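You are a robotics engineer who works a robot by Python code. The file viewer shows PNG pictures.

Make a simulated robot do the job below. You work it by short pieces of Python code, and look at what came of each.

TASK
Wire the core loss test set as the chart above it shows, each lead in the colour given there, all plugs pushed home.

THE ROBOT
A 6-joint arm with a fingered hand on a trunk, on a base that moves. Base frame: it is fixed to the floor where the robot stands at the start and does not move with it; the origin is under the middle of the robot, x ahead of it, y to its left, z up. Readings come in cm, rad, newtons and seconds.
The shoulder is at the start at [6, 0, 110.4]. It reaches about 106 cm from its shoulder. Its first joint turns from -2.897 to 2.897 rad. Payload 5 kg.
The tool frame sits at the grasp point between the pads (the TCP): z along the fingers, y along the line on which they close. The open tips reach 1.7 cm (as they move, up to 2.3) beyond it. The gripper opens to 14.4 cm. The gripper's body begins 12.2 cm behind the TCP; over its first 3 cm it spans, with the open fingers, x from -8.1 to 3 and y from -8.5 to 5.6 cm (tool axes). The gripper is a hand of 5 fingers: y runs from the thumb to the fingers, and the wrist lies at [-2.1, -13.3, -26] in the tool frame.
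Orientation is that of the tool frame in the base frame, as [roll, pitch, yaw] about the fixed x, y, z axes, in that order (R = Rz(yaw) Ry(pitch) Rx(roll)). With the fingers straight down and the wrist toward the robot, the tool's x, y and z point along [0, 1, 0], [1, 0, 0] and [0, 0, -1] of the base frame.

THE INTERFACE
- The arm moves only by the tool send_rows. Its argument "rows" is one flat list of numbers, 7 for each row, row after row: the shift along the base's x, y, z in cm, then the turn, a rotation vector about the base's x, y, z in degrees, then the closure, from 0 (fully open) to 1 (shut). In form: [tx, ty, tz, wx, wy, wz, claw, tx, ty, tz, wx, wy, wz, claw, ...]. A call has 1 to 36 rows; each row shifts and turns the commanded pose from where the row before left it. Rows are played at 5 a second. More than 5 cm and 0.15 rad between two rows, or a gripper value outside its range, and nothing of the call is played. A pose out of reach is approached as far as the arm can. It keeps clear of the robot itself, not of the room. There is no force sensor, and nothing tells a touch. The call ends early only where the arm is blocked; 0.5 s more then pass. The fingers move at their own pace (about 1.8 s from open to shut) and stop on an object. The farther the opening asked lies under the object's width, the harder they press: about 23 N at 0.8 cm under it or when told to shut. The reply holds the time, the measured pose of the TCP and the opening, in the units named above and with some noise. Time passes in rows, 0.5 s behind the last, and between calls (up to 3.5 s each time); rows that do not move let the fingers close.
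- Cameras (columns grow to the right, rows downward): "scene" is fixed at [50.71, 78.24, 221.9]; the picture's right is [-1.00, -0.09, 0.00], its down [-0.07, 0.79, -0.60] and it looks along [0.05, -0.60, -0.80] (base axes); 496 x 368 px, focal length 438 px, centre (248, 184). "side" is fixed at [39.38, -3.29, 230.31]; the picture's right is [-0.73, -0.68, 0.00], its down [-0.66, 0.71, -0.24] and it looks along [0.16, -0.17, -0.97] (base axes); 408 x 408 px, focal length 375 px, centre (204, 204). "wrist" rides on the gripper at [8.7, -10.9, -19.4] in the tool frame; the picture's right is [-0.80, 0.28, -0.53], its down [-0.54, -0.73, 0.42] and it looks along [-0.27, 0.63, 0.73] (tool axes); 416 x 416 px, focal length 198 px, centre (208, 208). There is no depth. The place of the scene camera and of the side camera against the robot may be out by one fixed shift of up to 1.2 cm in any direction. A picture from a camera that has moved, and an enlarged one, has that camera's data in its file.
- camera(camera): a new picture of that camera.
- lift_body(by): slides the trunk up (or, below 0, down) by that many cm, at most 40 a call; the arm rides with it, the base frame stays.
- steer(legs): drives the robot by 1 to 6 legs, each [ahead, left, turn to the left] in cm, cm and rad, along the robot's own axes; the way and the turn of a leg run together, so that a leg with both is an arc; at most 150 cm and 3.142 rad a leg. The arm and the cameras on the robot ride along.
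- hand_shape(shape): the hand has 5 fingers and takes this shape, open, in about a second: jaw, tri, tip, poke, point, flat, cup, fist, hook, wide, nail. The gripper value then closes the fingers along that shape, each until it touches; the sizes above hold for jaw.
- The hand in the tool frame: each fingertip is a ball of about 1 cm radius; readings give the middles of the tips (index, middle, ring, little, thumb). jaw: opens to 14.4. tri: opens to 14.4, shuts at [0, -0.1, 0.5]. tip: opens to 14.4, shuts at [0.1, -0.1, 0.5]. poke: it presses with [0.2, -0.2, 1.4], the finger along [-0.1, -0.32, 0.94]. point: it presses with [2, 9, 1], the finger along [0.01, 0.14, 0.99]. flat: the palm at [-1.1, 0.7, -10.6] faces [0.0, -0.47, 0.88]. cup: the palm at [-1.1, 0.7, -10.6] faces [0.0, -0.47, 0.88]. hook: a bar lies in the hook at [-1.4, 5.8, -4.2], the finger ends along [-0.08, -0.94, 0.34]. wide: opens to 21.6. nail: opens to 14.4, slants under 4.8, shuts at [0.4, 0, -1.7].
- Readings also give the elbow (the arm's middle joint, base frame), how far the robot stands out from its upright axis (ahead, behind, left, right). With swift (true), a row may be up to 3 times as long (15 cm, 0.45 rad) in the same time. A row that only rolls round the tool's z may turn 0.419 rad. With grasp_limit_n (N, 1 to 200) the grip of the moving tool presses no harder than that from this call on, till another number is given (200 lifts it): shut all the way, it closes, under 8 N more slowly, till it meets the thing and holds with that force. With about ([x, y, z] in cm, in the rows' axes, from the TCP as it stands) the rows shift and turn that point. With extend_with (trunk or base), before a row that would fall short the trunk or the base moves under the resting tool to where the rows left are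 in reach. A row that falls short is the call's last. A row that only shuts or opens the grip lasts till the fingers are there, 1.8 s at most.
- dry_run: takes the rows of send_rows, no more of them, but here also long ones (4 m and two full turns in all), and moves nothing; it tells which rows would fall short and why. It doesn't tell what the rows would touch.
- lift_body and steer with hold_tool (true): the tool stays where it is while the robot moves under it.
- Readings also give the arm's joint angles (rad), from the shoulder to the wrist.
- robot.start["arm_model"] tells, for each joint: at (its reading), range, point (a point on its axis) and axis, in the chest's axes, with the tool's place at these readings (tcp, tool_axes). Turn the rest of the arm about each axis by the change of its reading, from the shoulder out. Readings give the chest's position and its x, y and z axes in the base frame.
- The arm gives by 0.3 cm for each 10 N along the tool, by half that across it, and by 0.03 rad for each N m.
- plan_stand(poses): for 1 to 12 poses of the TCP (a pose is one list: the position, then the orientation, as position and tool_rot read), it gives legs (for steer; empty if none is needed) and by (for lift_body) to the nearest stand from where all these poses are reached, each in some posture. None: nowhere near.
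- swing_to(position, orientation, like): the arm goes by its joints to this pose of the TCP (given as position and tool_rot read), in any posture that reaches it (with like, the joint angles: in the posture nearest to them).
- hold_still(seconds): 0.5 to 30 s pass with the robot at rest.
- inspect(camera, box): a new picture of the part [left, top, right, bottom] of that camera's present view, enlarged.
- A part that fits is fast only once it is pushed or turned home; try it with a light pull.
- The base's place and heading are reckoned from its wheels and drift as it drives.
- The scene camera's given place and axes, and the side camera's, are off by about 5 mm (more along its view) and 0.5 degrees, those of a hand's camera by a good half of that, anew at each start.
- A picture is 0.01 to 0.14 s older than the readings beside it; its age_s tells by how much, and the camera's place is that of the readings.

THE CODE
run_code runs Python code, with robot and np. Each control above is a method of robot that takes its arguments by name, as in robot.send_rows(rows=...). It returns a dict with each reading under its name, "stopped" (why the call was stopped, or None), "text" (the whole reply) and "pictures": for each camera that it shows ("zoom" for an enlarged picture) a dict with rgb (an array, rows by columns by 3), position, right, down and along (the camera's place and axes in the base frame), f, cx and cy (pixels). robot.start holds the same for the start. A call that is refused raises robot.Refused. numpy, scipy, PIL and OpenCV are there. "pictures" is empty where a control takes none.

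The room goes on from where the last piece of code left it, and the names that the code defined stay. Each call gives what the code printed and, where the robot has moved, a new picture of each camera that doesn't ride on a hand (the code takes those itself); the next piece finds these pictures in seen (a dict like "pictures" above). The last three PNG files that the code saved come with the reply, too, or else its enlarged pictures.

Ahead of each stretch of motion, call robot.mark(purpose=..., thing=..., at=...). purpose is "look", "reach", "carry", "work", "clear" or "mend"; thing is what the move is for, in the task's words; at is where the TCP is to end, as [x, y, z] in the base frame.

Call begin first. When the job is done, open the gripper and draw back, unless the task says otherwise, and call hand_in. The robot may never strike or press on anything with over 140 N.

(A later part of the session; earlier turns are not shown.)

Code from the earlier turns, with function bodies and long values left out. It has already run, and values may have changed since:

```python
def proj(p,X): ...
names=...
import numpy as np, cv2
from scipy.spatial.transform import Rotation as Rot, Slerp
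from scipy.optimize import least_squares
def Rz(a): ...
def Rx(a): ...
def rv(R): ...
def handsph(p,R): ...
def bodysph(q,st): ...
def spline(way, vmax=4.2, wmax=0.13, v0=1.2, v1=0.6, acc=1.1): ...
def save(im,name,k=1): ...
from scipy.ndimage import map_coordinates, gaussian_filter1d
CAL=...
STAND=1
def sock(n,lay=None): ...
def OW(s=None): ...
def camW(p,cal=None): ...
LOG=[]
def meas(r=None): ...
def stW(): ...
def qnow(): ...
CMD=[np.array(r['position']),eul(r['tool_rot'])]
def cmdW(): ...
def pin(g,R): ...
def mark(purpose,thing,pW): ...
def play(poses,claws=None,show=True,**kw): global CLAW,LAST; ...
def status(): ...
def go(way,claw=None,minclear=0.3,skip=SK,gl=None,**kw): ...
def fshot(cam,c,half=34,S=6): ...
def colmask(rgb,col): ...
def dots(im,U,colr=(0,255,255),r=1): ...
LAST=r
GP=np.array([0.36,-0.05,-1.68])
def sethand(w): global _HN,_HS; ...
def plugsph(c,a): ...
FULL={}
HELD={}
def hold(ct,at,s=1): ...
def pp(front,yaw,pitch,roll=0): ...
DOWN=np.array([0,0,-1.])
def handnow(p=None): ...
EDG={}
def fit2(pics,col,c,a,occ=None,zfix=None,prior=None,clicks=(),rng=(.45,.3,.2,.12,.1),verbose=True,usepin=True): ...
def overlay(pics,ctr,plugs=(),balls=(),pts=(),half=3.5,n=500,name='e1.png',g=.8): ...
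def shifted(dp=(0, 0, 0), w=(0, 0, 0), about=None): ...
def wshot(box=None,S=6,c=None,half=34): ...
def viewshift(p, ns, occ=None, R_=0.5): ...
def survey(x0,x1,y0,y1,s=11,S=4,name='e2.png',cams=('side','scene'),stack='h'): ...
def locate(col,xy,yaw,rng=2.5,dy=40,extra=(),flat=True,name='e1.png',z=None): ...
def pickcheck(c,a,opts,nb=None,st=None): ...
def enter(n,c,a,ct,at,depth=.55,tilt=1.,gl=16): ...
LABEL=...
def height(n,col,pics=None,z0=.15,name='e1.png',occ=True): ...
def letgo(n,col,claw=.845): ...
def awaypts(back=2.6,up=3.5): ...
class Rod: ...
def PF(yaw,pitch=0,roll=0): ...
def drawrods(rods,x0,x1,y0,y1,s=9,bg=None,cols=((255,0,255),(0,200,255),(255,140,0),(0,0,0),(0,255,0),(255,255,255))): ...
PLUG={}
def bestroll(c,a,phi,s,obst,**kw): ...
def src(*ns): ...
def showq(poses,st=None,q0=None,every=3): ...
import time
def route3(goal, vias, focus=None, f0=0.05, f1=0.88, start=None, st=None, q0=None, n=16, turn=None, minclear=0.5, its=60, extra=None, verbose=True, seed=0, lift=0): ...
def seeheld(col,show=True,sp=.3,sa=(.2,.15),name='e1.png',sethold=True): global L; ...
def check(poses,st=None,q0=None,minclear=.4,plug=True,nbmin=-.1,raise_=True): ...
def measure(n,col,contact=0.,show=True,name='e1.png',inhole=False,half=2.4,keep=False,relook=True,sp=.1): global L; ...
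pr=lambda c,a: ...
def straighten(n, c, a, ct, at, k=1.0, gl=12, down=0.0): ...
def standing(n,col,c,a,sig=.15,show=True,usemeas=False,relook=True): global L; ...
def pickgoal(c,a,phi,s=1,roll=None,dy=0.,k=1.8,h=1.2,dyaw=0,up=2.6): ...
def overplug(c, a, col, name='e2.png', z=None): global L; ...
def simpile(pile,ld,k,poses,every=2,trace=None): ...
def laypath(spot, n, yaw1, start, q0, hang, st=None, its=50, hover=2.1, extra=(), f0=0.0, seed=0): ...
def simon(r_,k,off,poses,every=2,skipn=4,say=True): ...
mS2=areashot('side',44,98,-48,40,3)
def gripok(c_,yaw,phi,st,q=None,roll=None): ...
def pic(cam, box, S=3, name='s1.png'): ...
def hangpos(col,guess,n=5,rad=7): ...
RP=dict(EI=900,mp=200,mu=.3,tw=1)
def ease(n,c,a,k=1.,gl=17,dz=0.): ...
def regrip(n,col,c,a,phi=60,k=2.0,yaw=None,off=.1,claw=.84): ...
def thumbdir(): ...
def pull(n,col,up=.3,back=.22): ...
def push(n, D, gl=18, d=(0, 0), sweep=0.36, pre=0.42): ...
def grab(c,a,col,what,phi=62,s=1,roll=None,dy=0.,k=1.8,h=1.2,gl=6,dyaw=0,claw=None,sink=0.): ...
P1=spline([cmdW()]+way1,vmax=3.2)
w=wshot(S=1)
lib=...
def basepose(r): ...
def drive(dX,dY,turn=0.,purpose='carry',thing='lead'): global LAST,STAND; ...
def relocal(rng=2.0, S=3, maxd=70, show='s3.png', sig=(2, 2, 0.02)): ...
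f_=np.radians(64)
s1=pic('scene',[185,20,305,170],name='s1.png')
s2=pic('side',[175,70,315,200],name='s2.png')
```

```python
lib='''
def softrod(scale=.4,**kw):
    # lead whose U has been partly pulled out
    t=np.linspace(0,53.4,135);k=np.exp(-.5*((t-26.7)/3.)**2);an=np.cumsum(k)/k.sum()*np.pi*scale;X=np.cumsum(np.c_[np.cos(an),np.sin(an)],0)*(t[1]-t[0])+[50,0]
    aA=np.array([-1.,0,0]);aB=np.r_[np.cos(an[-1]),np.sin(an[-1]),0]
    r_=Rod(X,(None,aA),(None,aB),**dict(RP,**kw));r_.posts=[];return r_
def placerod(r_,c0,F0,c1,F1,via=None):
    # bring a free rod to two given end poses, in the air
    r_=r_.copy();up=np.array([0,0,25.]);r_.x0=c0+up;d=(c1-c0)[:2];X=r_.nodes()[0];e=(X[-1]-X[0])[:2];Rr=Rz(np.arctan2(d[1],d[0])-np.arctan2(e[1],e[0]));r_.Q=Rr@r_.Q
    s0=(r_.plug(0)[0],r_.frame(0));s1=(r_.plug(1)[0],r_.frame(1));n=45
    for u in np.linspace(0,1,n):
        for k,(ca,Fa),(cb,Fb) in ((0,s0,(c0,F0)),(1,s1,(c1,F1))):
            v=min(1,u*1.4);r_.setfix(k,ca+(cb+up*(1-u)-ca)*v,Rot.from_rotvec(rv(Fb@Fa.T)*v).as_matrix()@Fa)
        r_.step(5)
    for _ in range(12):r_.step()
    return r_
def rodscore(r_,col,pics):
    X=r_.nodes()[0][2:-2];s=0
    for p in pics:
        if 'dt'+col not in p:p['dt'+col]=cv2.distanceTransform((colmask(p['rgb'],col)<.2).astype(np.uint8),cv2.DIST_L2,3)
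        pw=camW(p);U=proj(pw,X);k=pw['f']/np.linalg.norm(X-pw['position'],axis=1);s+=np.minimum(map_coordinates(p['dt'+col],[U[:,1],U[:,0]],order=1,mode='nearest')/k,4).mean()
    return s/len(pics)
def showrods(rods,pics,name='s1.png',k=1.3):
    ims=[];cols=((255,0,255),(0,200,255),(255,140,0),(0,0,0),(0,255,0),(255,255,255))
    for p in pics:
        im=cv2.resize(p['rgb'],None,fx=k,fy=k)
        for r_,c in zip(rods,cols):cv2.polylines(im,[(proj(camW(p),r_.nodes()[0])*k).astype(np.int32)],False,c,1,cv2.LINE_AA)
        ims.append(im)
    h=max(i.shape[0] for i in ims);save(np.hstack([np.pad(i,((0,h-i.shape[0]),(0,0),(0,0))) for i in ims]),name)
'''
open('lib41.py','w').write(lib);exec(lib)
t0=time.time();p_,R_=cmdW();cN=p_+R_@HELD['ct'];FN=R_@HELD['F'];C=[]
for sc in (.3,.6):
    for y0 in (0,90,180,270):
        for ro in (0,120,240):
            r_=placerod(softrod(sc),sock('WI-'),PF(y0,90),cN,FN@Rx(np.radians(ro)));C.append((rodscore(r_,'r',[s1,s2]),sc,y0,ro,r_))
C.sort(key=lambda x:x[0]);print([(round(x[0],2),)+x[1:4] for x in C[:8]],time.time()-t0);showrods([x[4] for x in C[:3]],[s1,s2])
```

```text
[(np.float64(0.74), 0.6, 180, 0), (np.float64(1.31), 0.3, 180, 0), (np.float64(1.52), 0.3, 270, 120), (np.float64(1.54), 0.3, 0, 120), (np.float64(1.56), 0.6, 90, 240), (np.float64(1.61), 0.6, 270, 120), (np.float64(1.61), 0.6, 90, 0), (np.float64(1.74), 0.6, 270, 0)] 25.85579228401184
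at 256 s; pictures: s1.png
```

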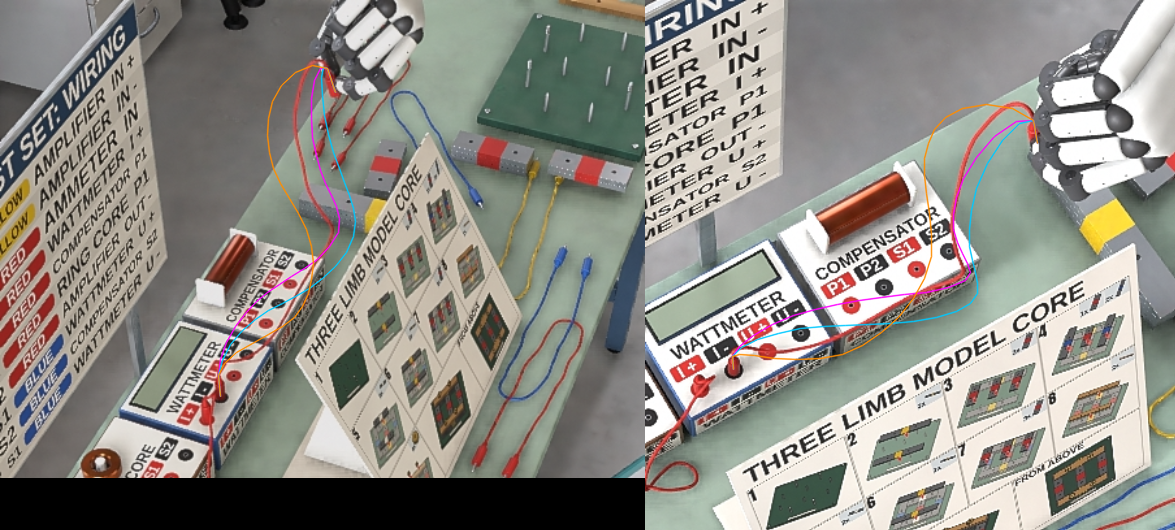

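```python
t0=time.time();out=[];WW=[];gl_=pp(sock('CP1')+[0,0,2.2],238,90)
for vias in ([[83,-38,110],[84.5,-30.5,99]],[[86,-37,123],[88,-27,125],[88,-24.5,114],[86.5,-26.5,102],[83.8,-29,96.3]],[[87,-39,119],[89,-30,115],[88,-26,105],[84.3,-28.8,97]]):
    sethand(.9);way=route3(gl_,vias,focus=HELD['ct'],f0=0.1,f1=.9,its=10,minclear=1.2);P2=spline([cmdW()]+way,vmax=3.);check(P2,raise_=False);WW.append(P2)
    for x in C[:1]+[C[2]]:
        r_=x[4].copy();r_.posts=[sock('WI+')+[0,0,.3]];off=FN.T@r_.frame(1);out.append(simon(r_,1,off,P2))
save(np.hstack([drawrods(out[2*i:2*i+2],66,104,-50,0,9,bg=mS2) for i in range(3)]),'s1.png');print(time.time()-t0)
```

```text
turn 7 [0. 0. 0. 0. 0. 0. 0. 0. 0.] cost 17.1 n 11 lim 0.99 man 8.3 jump 0.11 clear (np.float64(1.8), 'thumb', 'coil', 10) q [ 0.14  1.05  1.17 -1.36 -1.64  0.17]
n 12 lim 0.99 man 8.3 jump 0.08 clear 1.7 thumb-coil@10 seated 12.4 plug 0.8
plug [ 83.3 -15.2  92.1] yaw 48 pitch 90 apex [ 73.  -31.6  86.5] | 7:index 0.2, 9:curl 0.0, 11:curl -0.6
plug [ 83.3 -15.2  92.1] yaw -28 pitch 90 apex [ 78.1 -13.7  88.2] | 
turn 7 [  0.   2.  13.  -2. -12.   4.  10.   2.  -9.] cost 25.7 n 17 lim 0.82 man 6.0 jump 0.16 clear (np.float64(1.8), 'thumb', 'coil', 16) q [ 0.14  1.05  1.17 -1.36 -1.64  0.17]
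n 20 lim 0.82 man 5.9 jump 0.13 clear 1.8 thumb-coil@19 seated 11.8 plug 0.8
plug [ 83.3 -15.2  92.1] yaw 47 pitch 90 apex [ 73.  -31.5  86.5] | 5:index 1.2, 7:index -1.2, 9:index -0.7, 11:curl -0.6, 13:index -0.7, 15:index -1.1, 17:curl -0.1, 19:curl -0.6
plug [ 83.3 -15.2  92.1] yaw 105 pitch 90 apex [ 80.8 -37.5  92.2] | 5:thumb 0.2, 7:thumb -0.4, 9:curl -0.1, 11:palm -1.0, 13:index -0.7, 15:palm -1.5, 17:palm -1.3, 19:palm -0.9
turn 7 [ 0. -1. 13. -3. -7.  3. 10.  2. -3.] cost 22.3 n 14 lim 0.88 man 6.3 jump 0.15 clear (np.float64(1.7), 'thumb', 'coil', 12) q [ 0.14  1.05  1.17 -1.36 -1.64  0.17]
n 17 lim 0.89 man 6.3 jump 0.13 clear 1.7 thumb-coil@15 seated 12.0 plug 0.8
plug [ 83.3 -15.2  92.1] yaw 47 pitch 90 apex [ 73.  -31.5  86.5] | 5:index -1.2, 7:index -1.3, 9:index -1.1, 11:index -1.0, 13:index -0.6, 15:curl -0.6, 16:curl -0.6
plug [ 83.3 -15.2  92.1] yaw 108 pitch 90 apex [ 83.1 -37.9  92.1] | 5:thumb -0.5, 7:curl 0.2, 9:palm -0.0, 11:palm -0.6, 13:palm -1.6, 15:palm -1.2, 16:palm -1.1
9.67616605758667
at 256 s; pictures: s1.png
```

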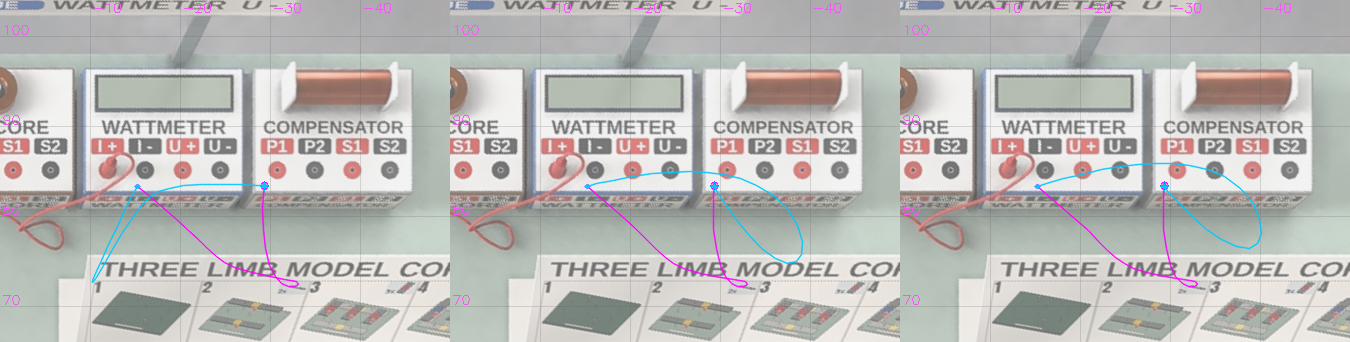

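```python
P2=WW[0];zs=[(p+R@GP)[2] for p,R in P2];k=int(np.argmax(np.array(zs)<106));print(k,zs[k])
sethand(.9);mark('carry','red lead to COMPENSATOR P1',P2[-1][0]);go([P2[2],P2[k]],gl=10,vmax=2.6)
s1=pic('scene',[185,50,275,170],name='s1.png');s2=pic('side',[175,80,295,200],name='s2.png');w=wshot(S=1);save(w['rgb'],'s3.png',2)
```

```text
6 105.73885904925793
n 9 lim 0.99 clear (np.float64(5.9), 'index', 'card', 8)
t 258.6 pinch [ 83.63 -34.22 105.58] err [-0.09 -0.39 -0.16] [-0.15  0.3  -0.11] w 0.31 tips [0.52, 1.06, -1.51] [0.39, -1.47, -1.77] q [ 0.2   0.89  1.19 -1.42 -1.71  0.4 ] z 116.75
at 259 s; pictures: scene, side, s1.png, s2.png, s3.png
```

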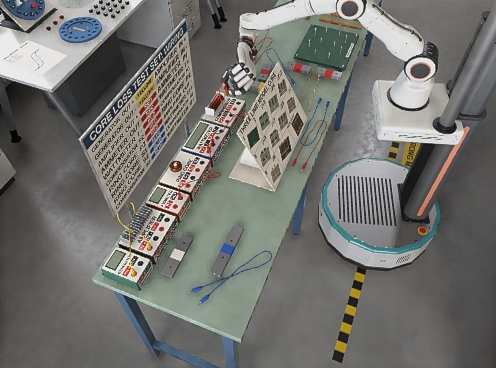

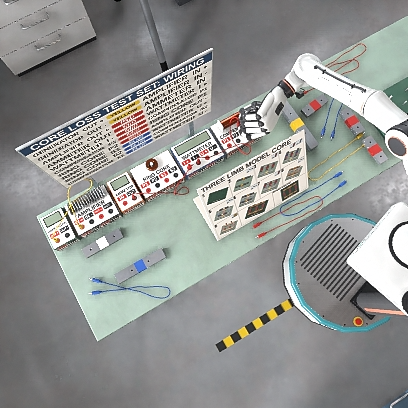

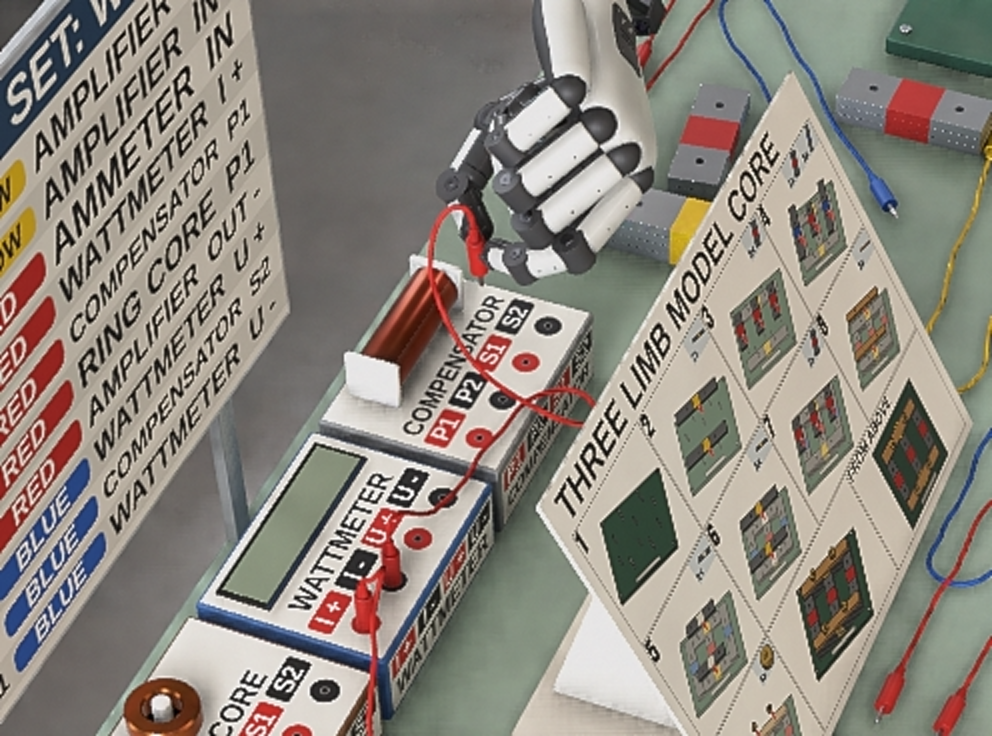

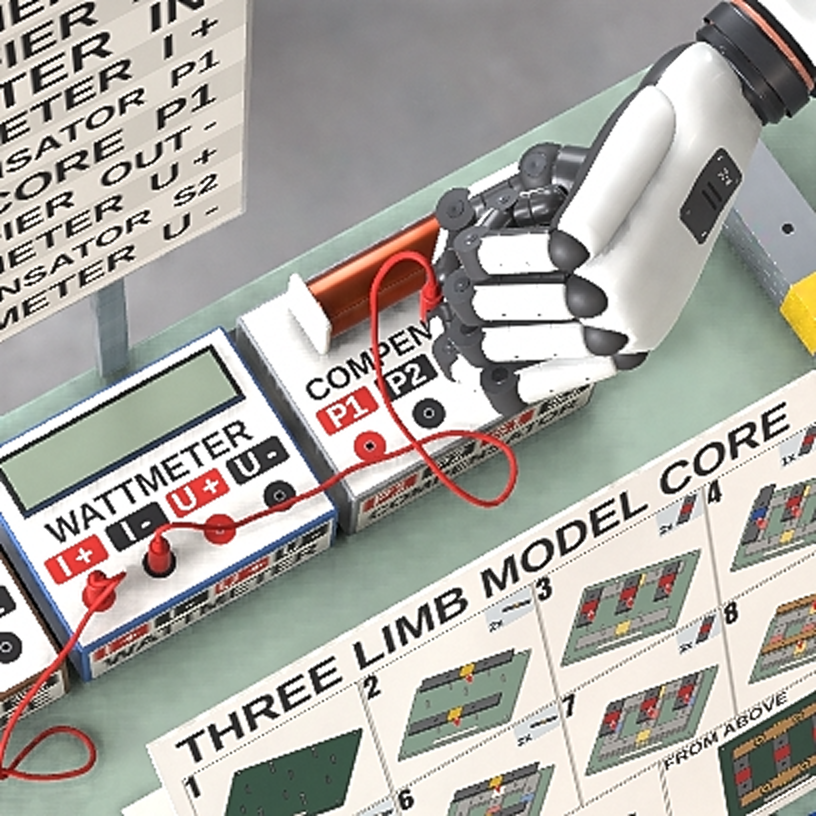

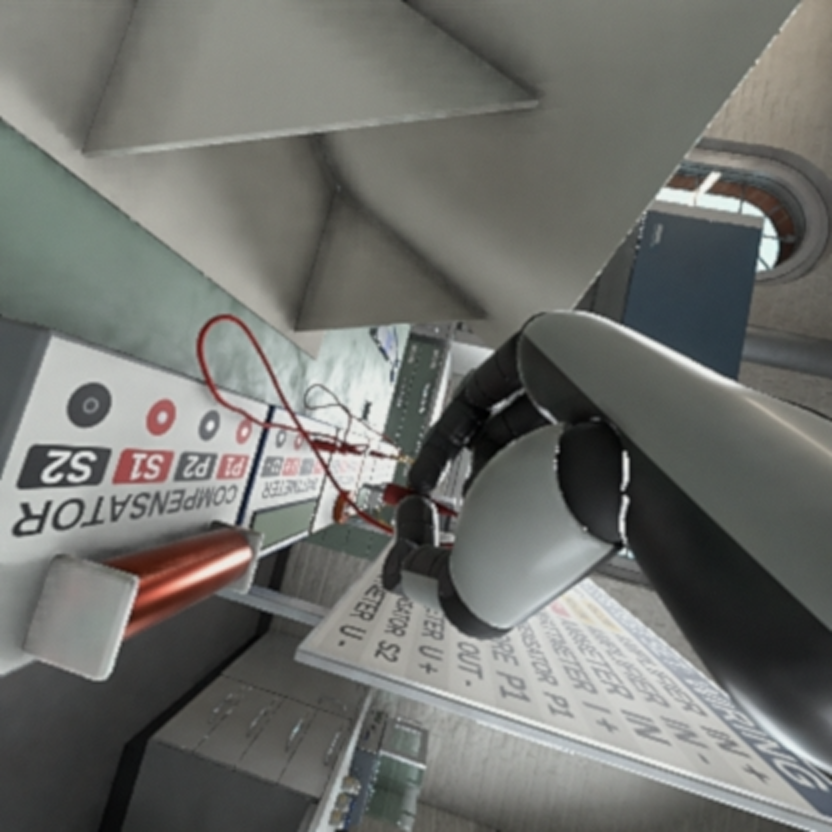

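```python
relocal(rng=.6,show=None,sig=(.5,.5,.004))
sethand(.9);gl_=pp(sock('CP1')+[0,0,2.2],238,90);go([(gl_[0]+[.8,-.8,4],gl_[1]),gl_],gl=10,vmax=2.2,minclear=1)
c,a,ct,at=measure('CP1','r',sp=.2)
s2=pic('side',[175,80,295,200],name='s2.png')
```

```text
['RS1', 'RS2', 'WU-', 'CP1', 'CP2', 'CS1', 'CS2'] [4.1 0.7 1.2 1.  0.7 0.1 1. ] stand [ 0.19 -0.18  0.  ] [ 10.89 -65.51   0.28 116.75]
['RS1', 'RS2', 'WU-', 'CP1', 'CP2', 'CS1', 'CS2'] [4.1 8.6 1.1 1.  0.7 0.2 1. ] stand [ 0.21 -0.13  0.  ] [ 10.87 -65.47   0.28 116.75]
n 6 lim 1.01 clear (np.float64(1.8), 'thumb', 'coil', 5)
t 260.2 pinch [ 82.62 -30.67  96.16] err [-0.2  -0.48 -0.14] [0.27 0.17 0.04] w 0.31 tips [0.52, 1.06, -1.51] [0.39, -1.47, -1.77] q [ 0.16  1.04  1.2  -1.35 -1.66  0.15] z 116.75
sockets 2 / 6 dvW [ 0.07 -0.07 -0.26] [ 0.15 -0.05  0.74] med 13.6
n [48, 25, 52] inl 117 dw [ 0.16  0.02 -0.01] | in hand [ 1.71 -0.08  0.07] phi 63.4 side -1.1 moved tip [-0.01  0.02  0.02] | tip-sock [-0.07  0.02  0.6 ] sd [0.02 0.03] gap 2.00 lean [-0.01 -0.87]
at 260 s; pictures: scene, side, e1.png, s2.png
```

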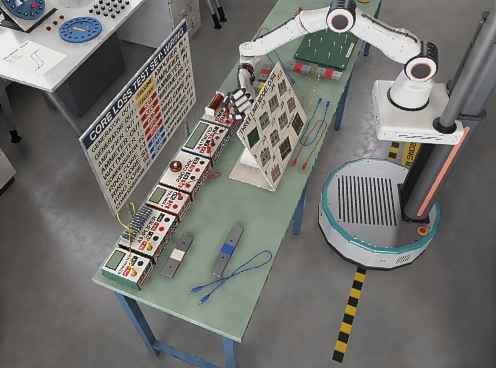

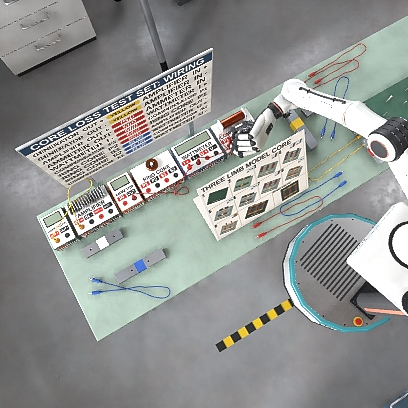

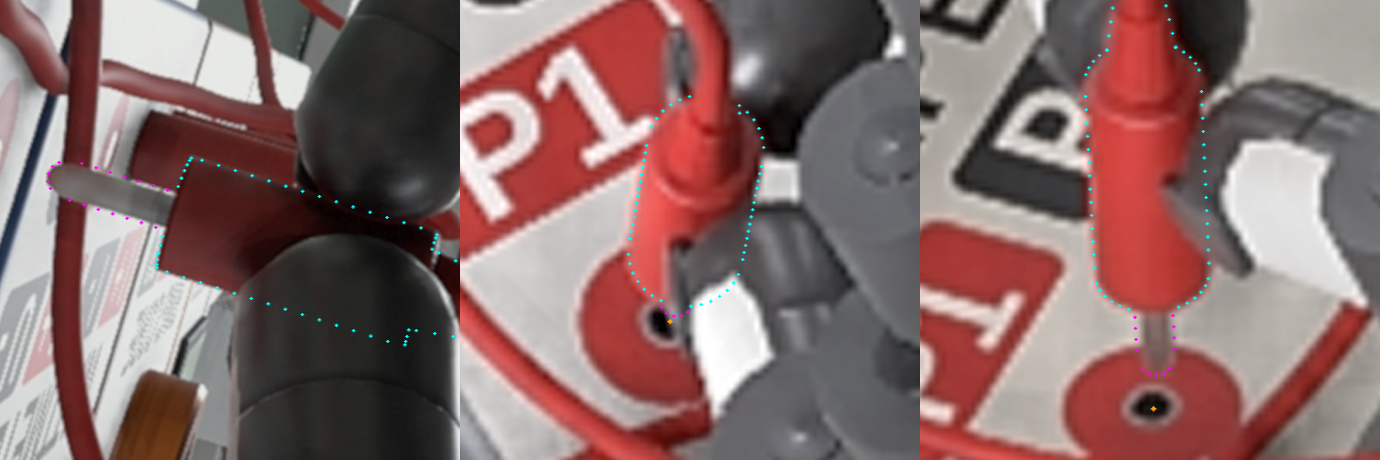

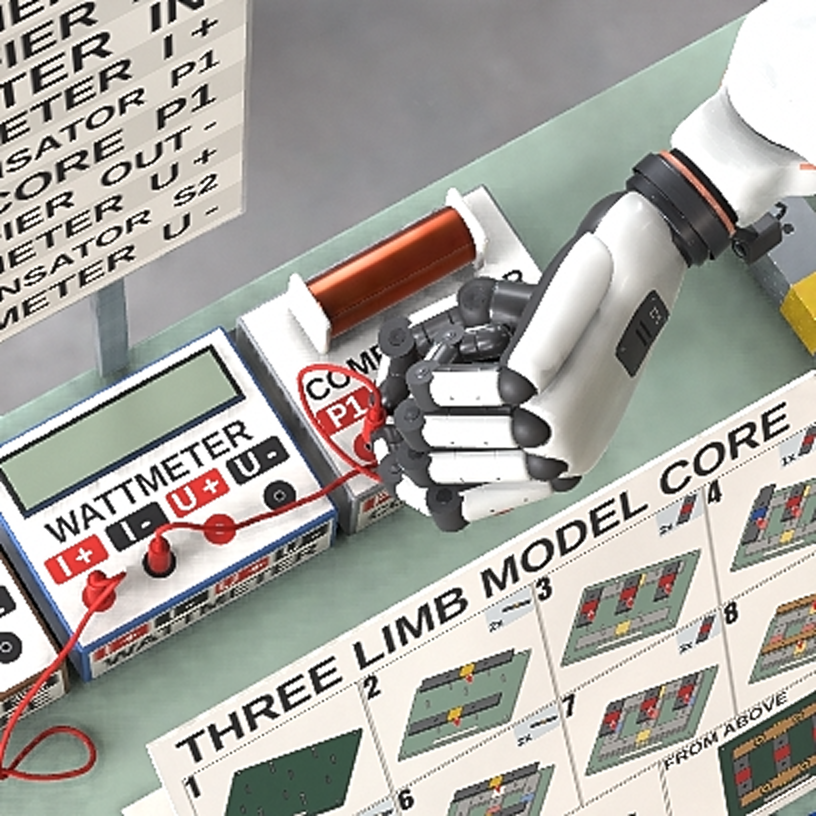

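```python
def resync(d):
    A,t=OW();d=np.r_[d[:2],0.];CMD[0]=CMD[0]+A.T@d;CAL['stands'][STAND][:2]-=d[:2]
enter('CP1',c,a,ct,at,gl=12)
resync(np.array([-.15,-.52]))
c,a,ct,at=measure('CP1','r')
```

```text
home clearance (np.float64(1.6), 'thumb', 'coil', 0) lim 0.98
t 261.4 pinch [ 82.69 -30.63  95.  ] err [-0.21 -0.48 -0.17] [0.05 0.31 0.05] w 0.33 tips [0.52, 1.06, -1.51] [0.39, -1.47, -1.77] q [ 0.15  1.06  1.19 -1.37 -1.64  0.15] z 116.75
sockets 2 / 5 dvW [ 0.09  0.   -0.07] [-0.24  0.04  0.77] med 4.7
n [44, 29, 40] inl 96 dw [ 0.18 -0.03  0.18] | in hand [ 1.88 -0.07  0.26] phi 60.2 side -0.8 moved tip [0.13 0.01 0.25] | tip-sock [ 0.1   0.14 -0.57] sd [0.02 0.06] gap 0.83 lean [-1.44 -2.51]
at 261 s; pictures: scene, side, e1.png
```

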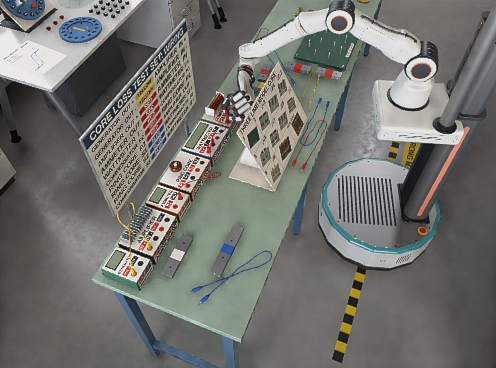

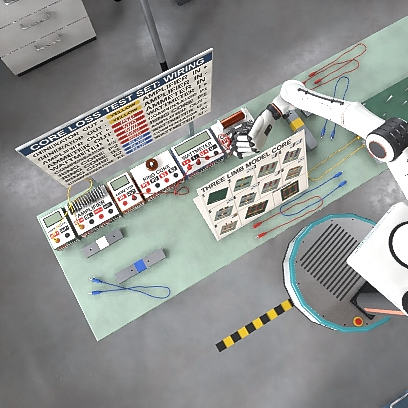

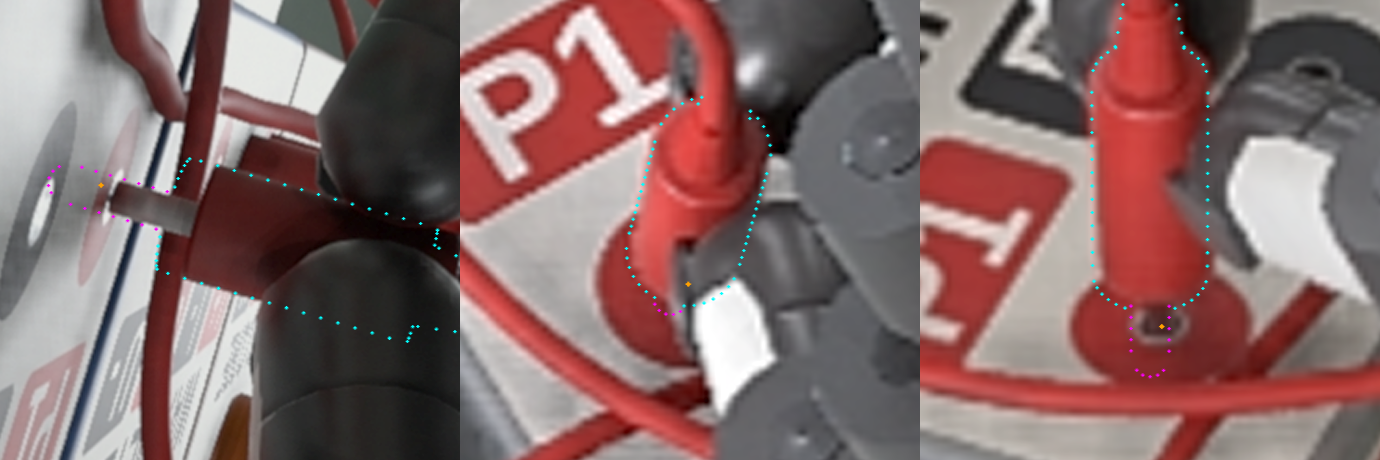

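```python
lib='''
def fixedfit(n,col,gap,show=True,a=None):
    so=sock(n);P=[fshot(k,so+[0,0,1.5]) for k in ('side','scene')];t,R=meas();ft=np.array(LAST['fingertips']);sethand(ft[0,1]-ft[4,1]-2.0);oc=np.vstack([handsph(t,R),bodysph(qnow(),stW())[0]]);oc[:,3]-=.1
    c,a=fit2(P,col,so+[0,0,gap],DOWN if a is None else a,occ=oc,prior=lambda c,a:np.r_[(c+a*(c[2]-so[2])-so)[:2]/.04,(c[2]-so[2]-gap)/.4],usepin=False,verbose=False,rng=(.3,.2,.12,.1))
    print(n,'n',[len(o[0]) for o in EDG['obs']],'gap %.2f'%(c[2]-so[2]),'lean',np.degrees(-a[:2]))
    if show:overlay(P,c-1.*a,[(c,a)],pts=[so],half=2.8,n=460)
    return c,a
'''
open('lib42.py','w').write(lib);exec(lib)
c,a=fixedfit('CP1','r',.9)
if np.degrees(np.hypot(*a[:2]))<2.5:
    push('CP1',c[2]-sock('CP1')[2]+.1,gl=16,d=a[:2]*2.5+cmdW()[1][:2,2]*.04,sweep=.3)
    c,a=fixedfit('CP1','r',.1)
```

```text
CP1 n [23, 33] gap 0.93 lean [-0.65 -0.28]
t 263.1 pinch [ 82.99 -30.06  93.86] err [-0.21  0.2   0.15] [-0.    0.12  0.03] w 0.39 tips [0.47, 1.13, -1.56] [0.17, -1.47, -1.76] q [ 0.15  1.09  1.16 -1.37 -1.64  0.14] z 116.74
CP1 n [26, 28] gap 0.01 lean [ 1.95 -1.54]
at 263 s; pictures: scene, side, e1.png
```

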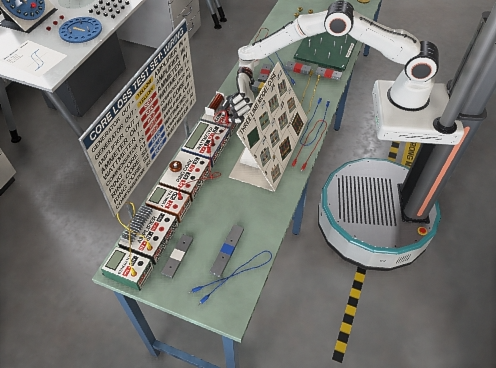

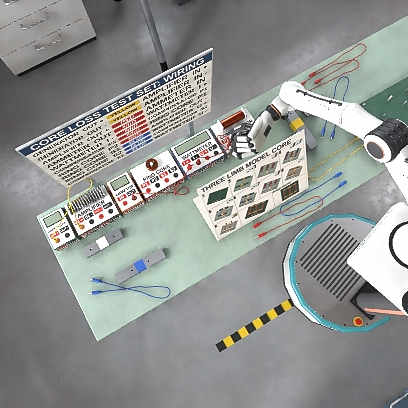

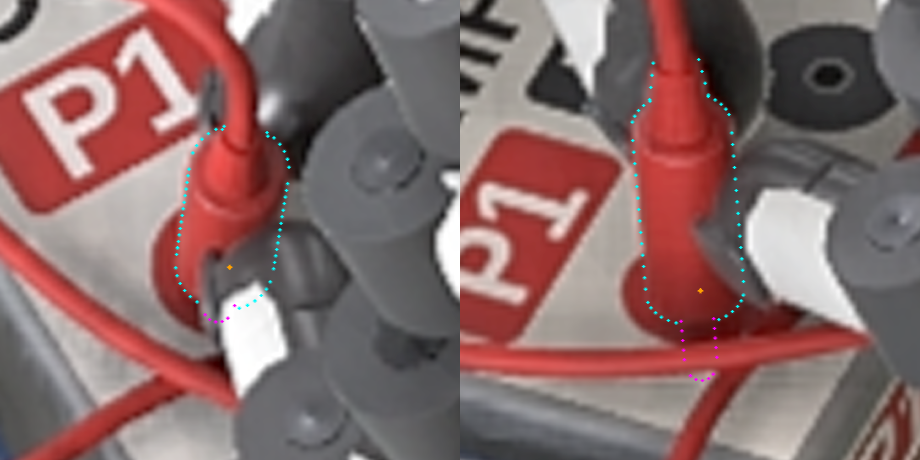

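```python
lib='''
def pull(n,col,up=.3,back=.22,fixed=False):
    lag=max(0,meas()[0][2]-cmdW()[0][2]+.08);d=-thumbdir()*back;mark('work','plug in '+LABEL[n],cmdW()[0]+[0,0,up+lag])
    play([shifted(d*.6+[0,0,lag*.7]),shifted(d+[0,0,lag+up*.5]),shifted(d+[0,0,lag+up])],1.0,grasp_limit_n=4)
    return fixedfit(n,col,.05) if fixed else standing(n,col,sock(n)+[0,0,.05],DOWN,usemeas=True)
'''
open('lib43.py','w').write(lib);exec(lib)
_=pull('CP1','r',fixed=True)
PRs=survey(42,102,-112,-14,s=8,cams=('side','scene'),stack='v')
```

```text
t 264.2 pinch [ 82.82 -30.11  94.03] err [-0.19  0.04 -0.22] [-0.1   0.38 -0.01] w 0.38 tips [0.47, 1.13, -1.56] [0.3, -1.52, -1.81] q [ 0.15  1.08  1.18 -1.38 -1.63  0.14] z 116.79
CP1 n [27, 30] gap 0.03 lean [ 1.39 -0.69]
at 264 s; pictures: scene, side, e1.png, e2.png
```

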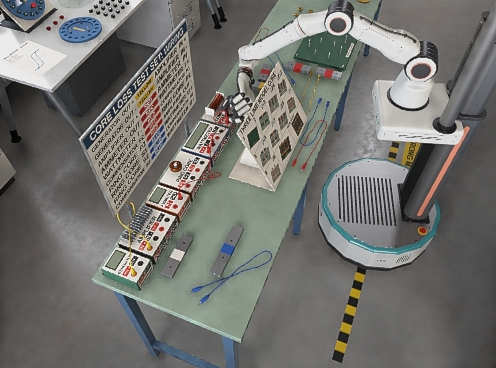

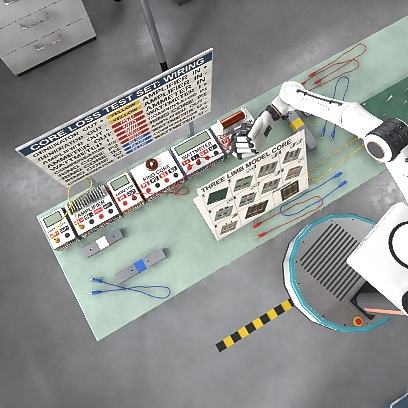

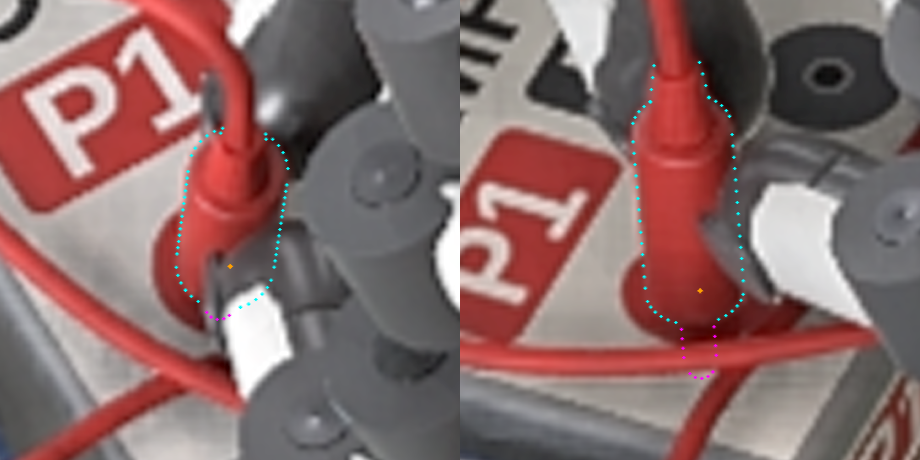

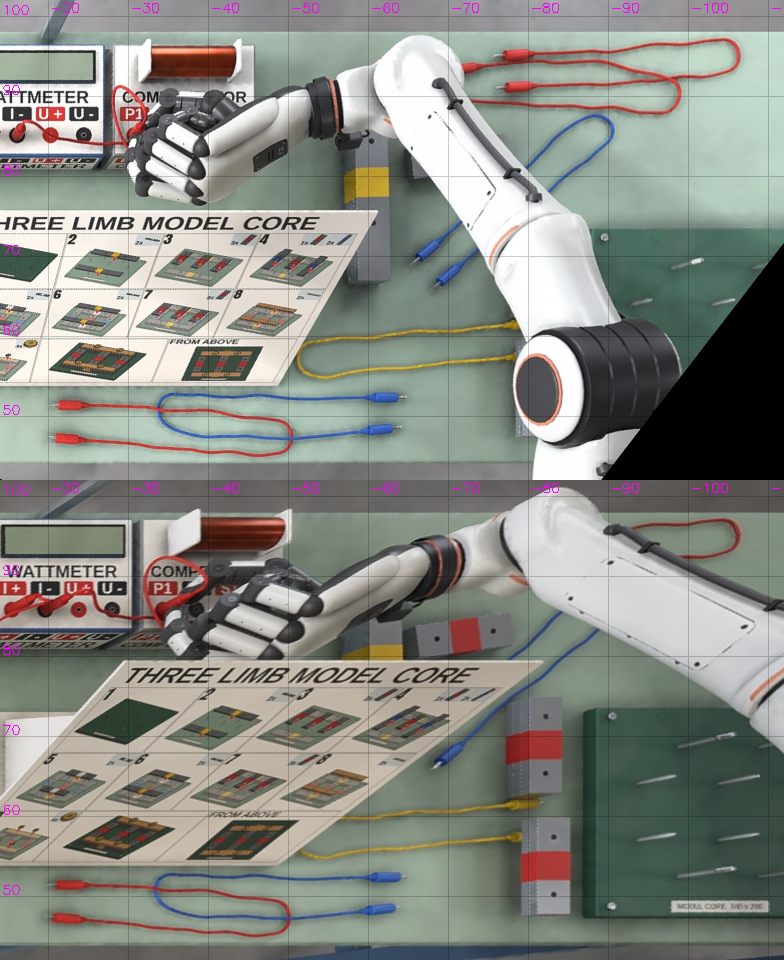

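```python
PLUG['B3b']=locate('b',np.array([67.5,-70]),131,rng=1.2,dy=12,name='s1.png');PLUG['B3a']=locate('b',np.array([70.6,-67.4]),130,rng=1.2,dy=12,name=None)
cB,aB=PLUG['B3b'];ob=plugsph(*PLUG['B3a'])
for phi in (55,60,65):
    print(phi,bestroll(cB,aB,phi,1,ob));pickcheck(cB,aB,[(1,phi)])
FULL['CP1']='r'
goal,g_,R_=pickgoal(cB,aB,60,1,-5,dy=.2,h=1.3,k=1.9)
sethand(2.2)
way=route3(goal,awaypts(2,4)+[[81,-45,104],[72,-64,102],[68,-70,95]],f0=.3,f1=.92,its=100,minclear=1.5,turn=-1)
poses=spline([cmdW()]+way,v0=.7);i=check(poses,plug=False,raise_=False);showq(poses)
```

```text
plug c [ 66.68 -69.01  86.69] yaw 130.9 pitch 0.0 n [25, 67] inl 92 tip sd [0.02 0.03 0.03] ang sd [0.43 0.49]
plug c [ 69.75 -66.39  86.68] yaw 131.2 pitch -0.1 n [41, 4] inl 44 tip sd [0.03 0.03 0.03] ang sd [0.81 0.56]
55 (np.float64(0.4116475172204671), -6, 0.25, np.float64(1.439188503629135), array([0.3, 0. ]), 'nails')
1 55 hand 0.3 curl-redB curl 0.35 q [ 0.79  0.9   1.59 -1.8  -1.41  1.9 ] lim 0.97 man 11 clear 0.3 curl-redB 
60 (np.float64(0.3922550189721482), -6, 0.25, np.float64(1.4309981166873618), array([0.28, 0.  ]), 'nails')
1 60 hand 0.9 curl-redB curl 0.9 q [ 0.78  0.84  1.67 -1.82 -1.31  1.8 ] lim 0.90 man 11 clear 0.9 curl-redB 
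65 (np.float64(0.37558934672110084), -6, 0.25, np.float64(1.423818664414646), array([0.27, 0.  ]), 'nails')
1 65 hand 1.3 curl-redB curl 1.29 q [ 0.77  0.79  1.74 -1.83 -1.2   1.7 ] lim 0.83 man 11 clear 1.3 curl-redB 
turn -107 [ -3. -12.   0.  -4.  -3.  -0.   0.   6.   2.] cost 32.5 n 26 lim 0.86 man 8.9 jump 0.14 clear (np.float64(1.5), 'thumb', 'coil', 0) q [ 0.8   0.8   1.68 -1.78 -1.36  1.8 ]
n 27 lim 0.86 man 8.8 jump 0.14 clear 1.4 thumb-coil@0 seated 1.1 plug 9.0
0 [ 82.6 -30.6  95.3] [-122.   -1.   63.] [ 0.16  1.04  1.22 -1.38 -1.63  0.14] man 8.8 1.4 thumb-coil
3 [ 81.5 -36.9 102. ] [-122.   -1.   63.] [ 0.25  0.88  1.32 -1.39 -1.75  0.21] man 9.3 2.8 index-card
6 [ 80.8 -46.  104. ] [-131.   -5.   57.] [ 0.39  0.77  1.44 -1.43 -1.74  0.33] man 9.9 2.9 index-card
9 [ 79.3 -50.8 103.8] [-149.  -12.   44.] [ 0.45  0.65  1.6  -1.49 -1.57  0.54] man 10.8 2.9 index-card
12 [ 76.9 -55.8 103.4] [-168.  -16.   28.] [ 0.51  0.57  1.69 -1.58 -1.46  0.83] man 11.2 3.4 index-card
15 [ 74.  -60.7 102.7] [175. -14.   9.] [ 0.57  0.54  1.69 -1.75 -1.43  1.22] man 11.2 6.0 index-card
18 [ 71.5 -64.8 101.7] [158.  -9.  -8.] [ 0.63  0.56  1.66 -1.85 -1.44  1.6 ] man 11.1 9.8 index-card
21 [ 68.9 -68.6  98.1] [141.  -6. -22.] [ 0.73  0.63  1.69 -1.84 -1.43  1.83] man 11.4 9.5 index-yel
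24 [ 67.8 -70.4  92.4] [131.  -5. -30.] [ 0.8   0.75  1.7  -1.79 -1.38  1.84] man 11.4 4.4 thumb-redB
26 [ 67.8 -70.6  90. ] [131.  -5. -30.] [ 0.8   0.8   1.68 -1.78 -1.36  1.8 ] man 11.2 2.4 curl-redB
at 264 s; pictures: s1.png
```

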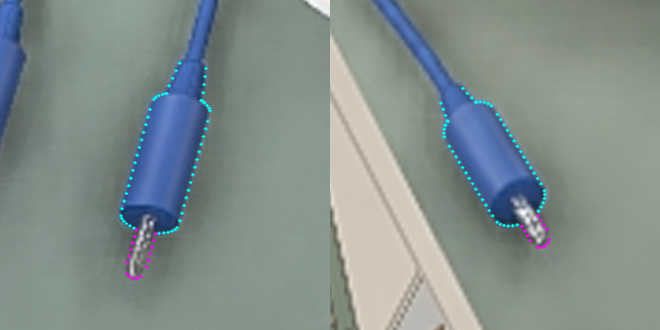

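```python
way=route3(goal,awaypts(2,4)+[[83,-45,104],[74,-64,102],[68,-70,95]],f0=.3,f1=.92,its=40,minclear=1.3,turn=-1)
poses=spline([cmdW()]+way,v0=.7);i=check(poses,plug=False)
letgo('CP1','r',claw=.85)
go(poses[:4],claw=.85,minclear=1,v0=.6)
s2=pic('side',[195,90,295,190],name='s2.png');w=wshot(S=1);save(w['rgb'],'s3.png',2)
```

```text
turn -107 [ -2. -19.   0.  -3.  -4.  -5.   2.   9.   2.] cost 32.6 n 26 lim 0.85 man 8.7 jump 0.11 clear (np.float64(1.7), 'thumb', 'coil', 0) q [ 0.8   0.8   1.68 -1.78 -1.36  1.8 ]
n 27 lim 0.85 man 8.7 jump 0.11 clear 1.5 thumb-coil@0 seated 1.1 plug 9.0
n 6 lim 1.01 clear (np.float64(1.4), 'thumb', 'coil', 0)
t 267.8 pinch [ 82.28 -36.65 101.86] err [-0.14  0.1  -0.11] [-0.1   0.38  0.11] w 2.1 tips [0.3, 2.12, -1.41] [0.25, -2.12, -1.71] q [ 0.25  0.92  1.27 -1.38 -1.76  0.24] z 116.8
at 268 s; pictures: scene, side, s2.png, s3.png
```

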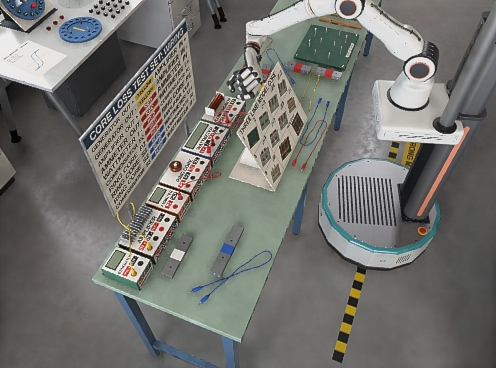

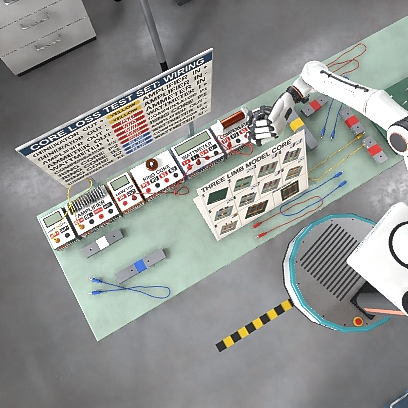

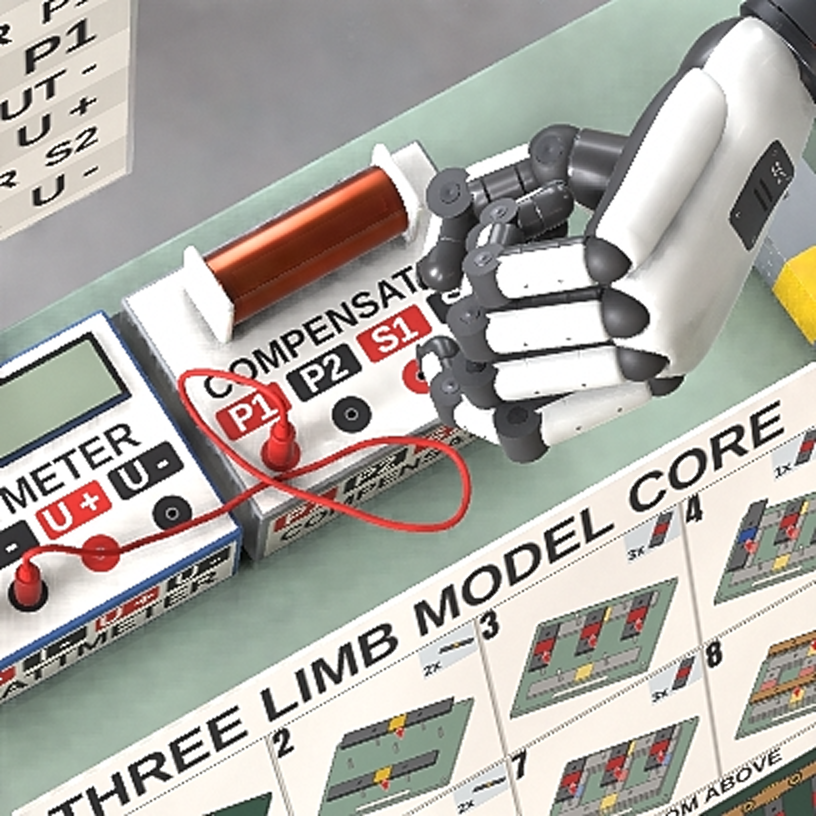

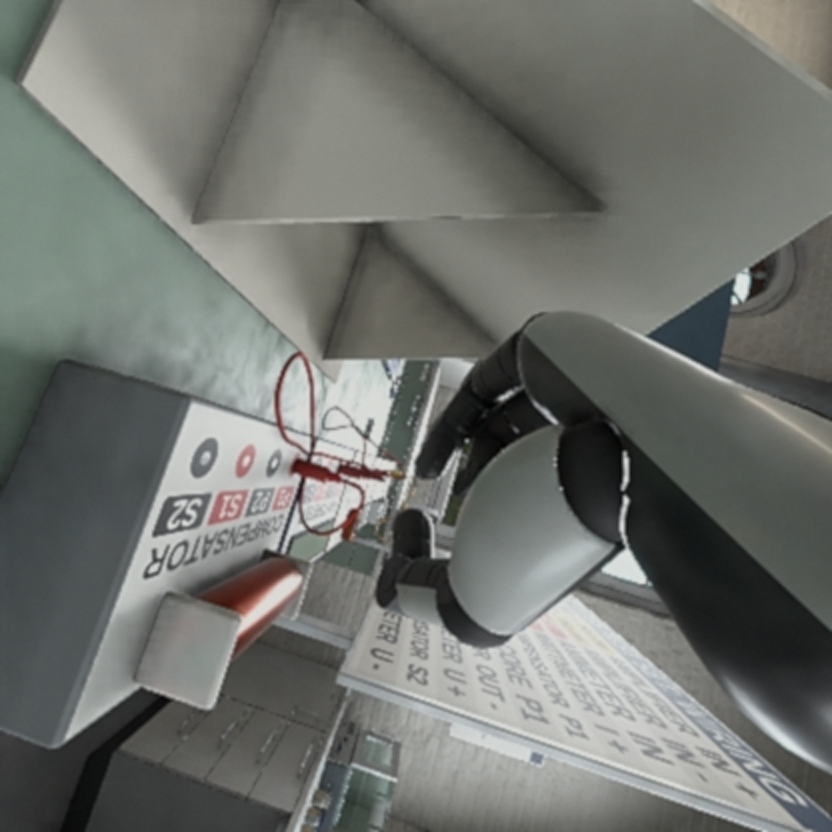

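```python
mark('reach','blue lead plug',pin(g_,R_)[0]);go([poses[j] for j in range(6,len(poses)-1,2)]+[poses[-1]],claw=.85,minclear=1.2)
_=height('CP1','r')
c1,a1=overplug(cB,aB,'b');print(c1)
```

```text
n 23 lim 0.85 clear (np.float64(2.4), 'curl', 'redB', 22)
t 273.5 pinch [ 67.67 -70.61  89.65] err [-0.1  -0.03 -0.34] [ 0.04  0.25 -0.34] w 2.1 tips [0.3, 2.12, -1.41] [0.25, -2.12, -1.71] q [ 0.8   0.81  1.68 -1.78 -1.35  1.81] z 116.74
CP1 gap -0.06 sd 0.04 lean [1.13 0.67] n [24, 35]
plug c [ 66.68 -68.98  86.72] yaw 130.9 pitch 0.1 n [46, 73, 69] inl 185 tip sd [0.01 0.02 0.02] ang sd [0.19 0.29]
dw [-0.06 -0.04 -0.25]
[ 66.74 -68.93  86.84]
at 273 s; pictures: scene, side, e1.png, e2.png
```

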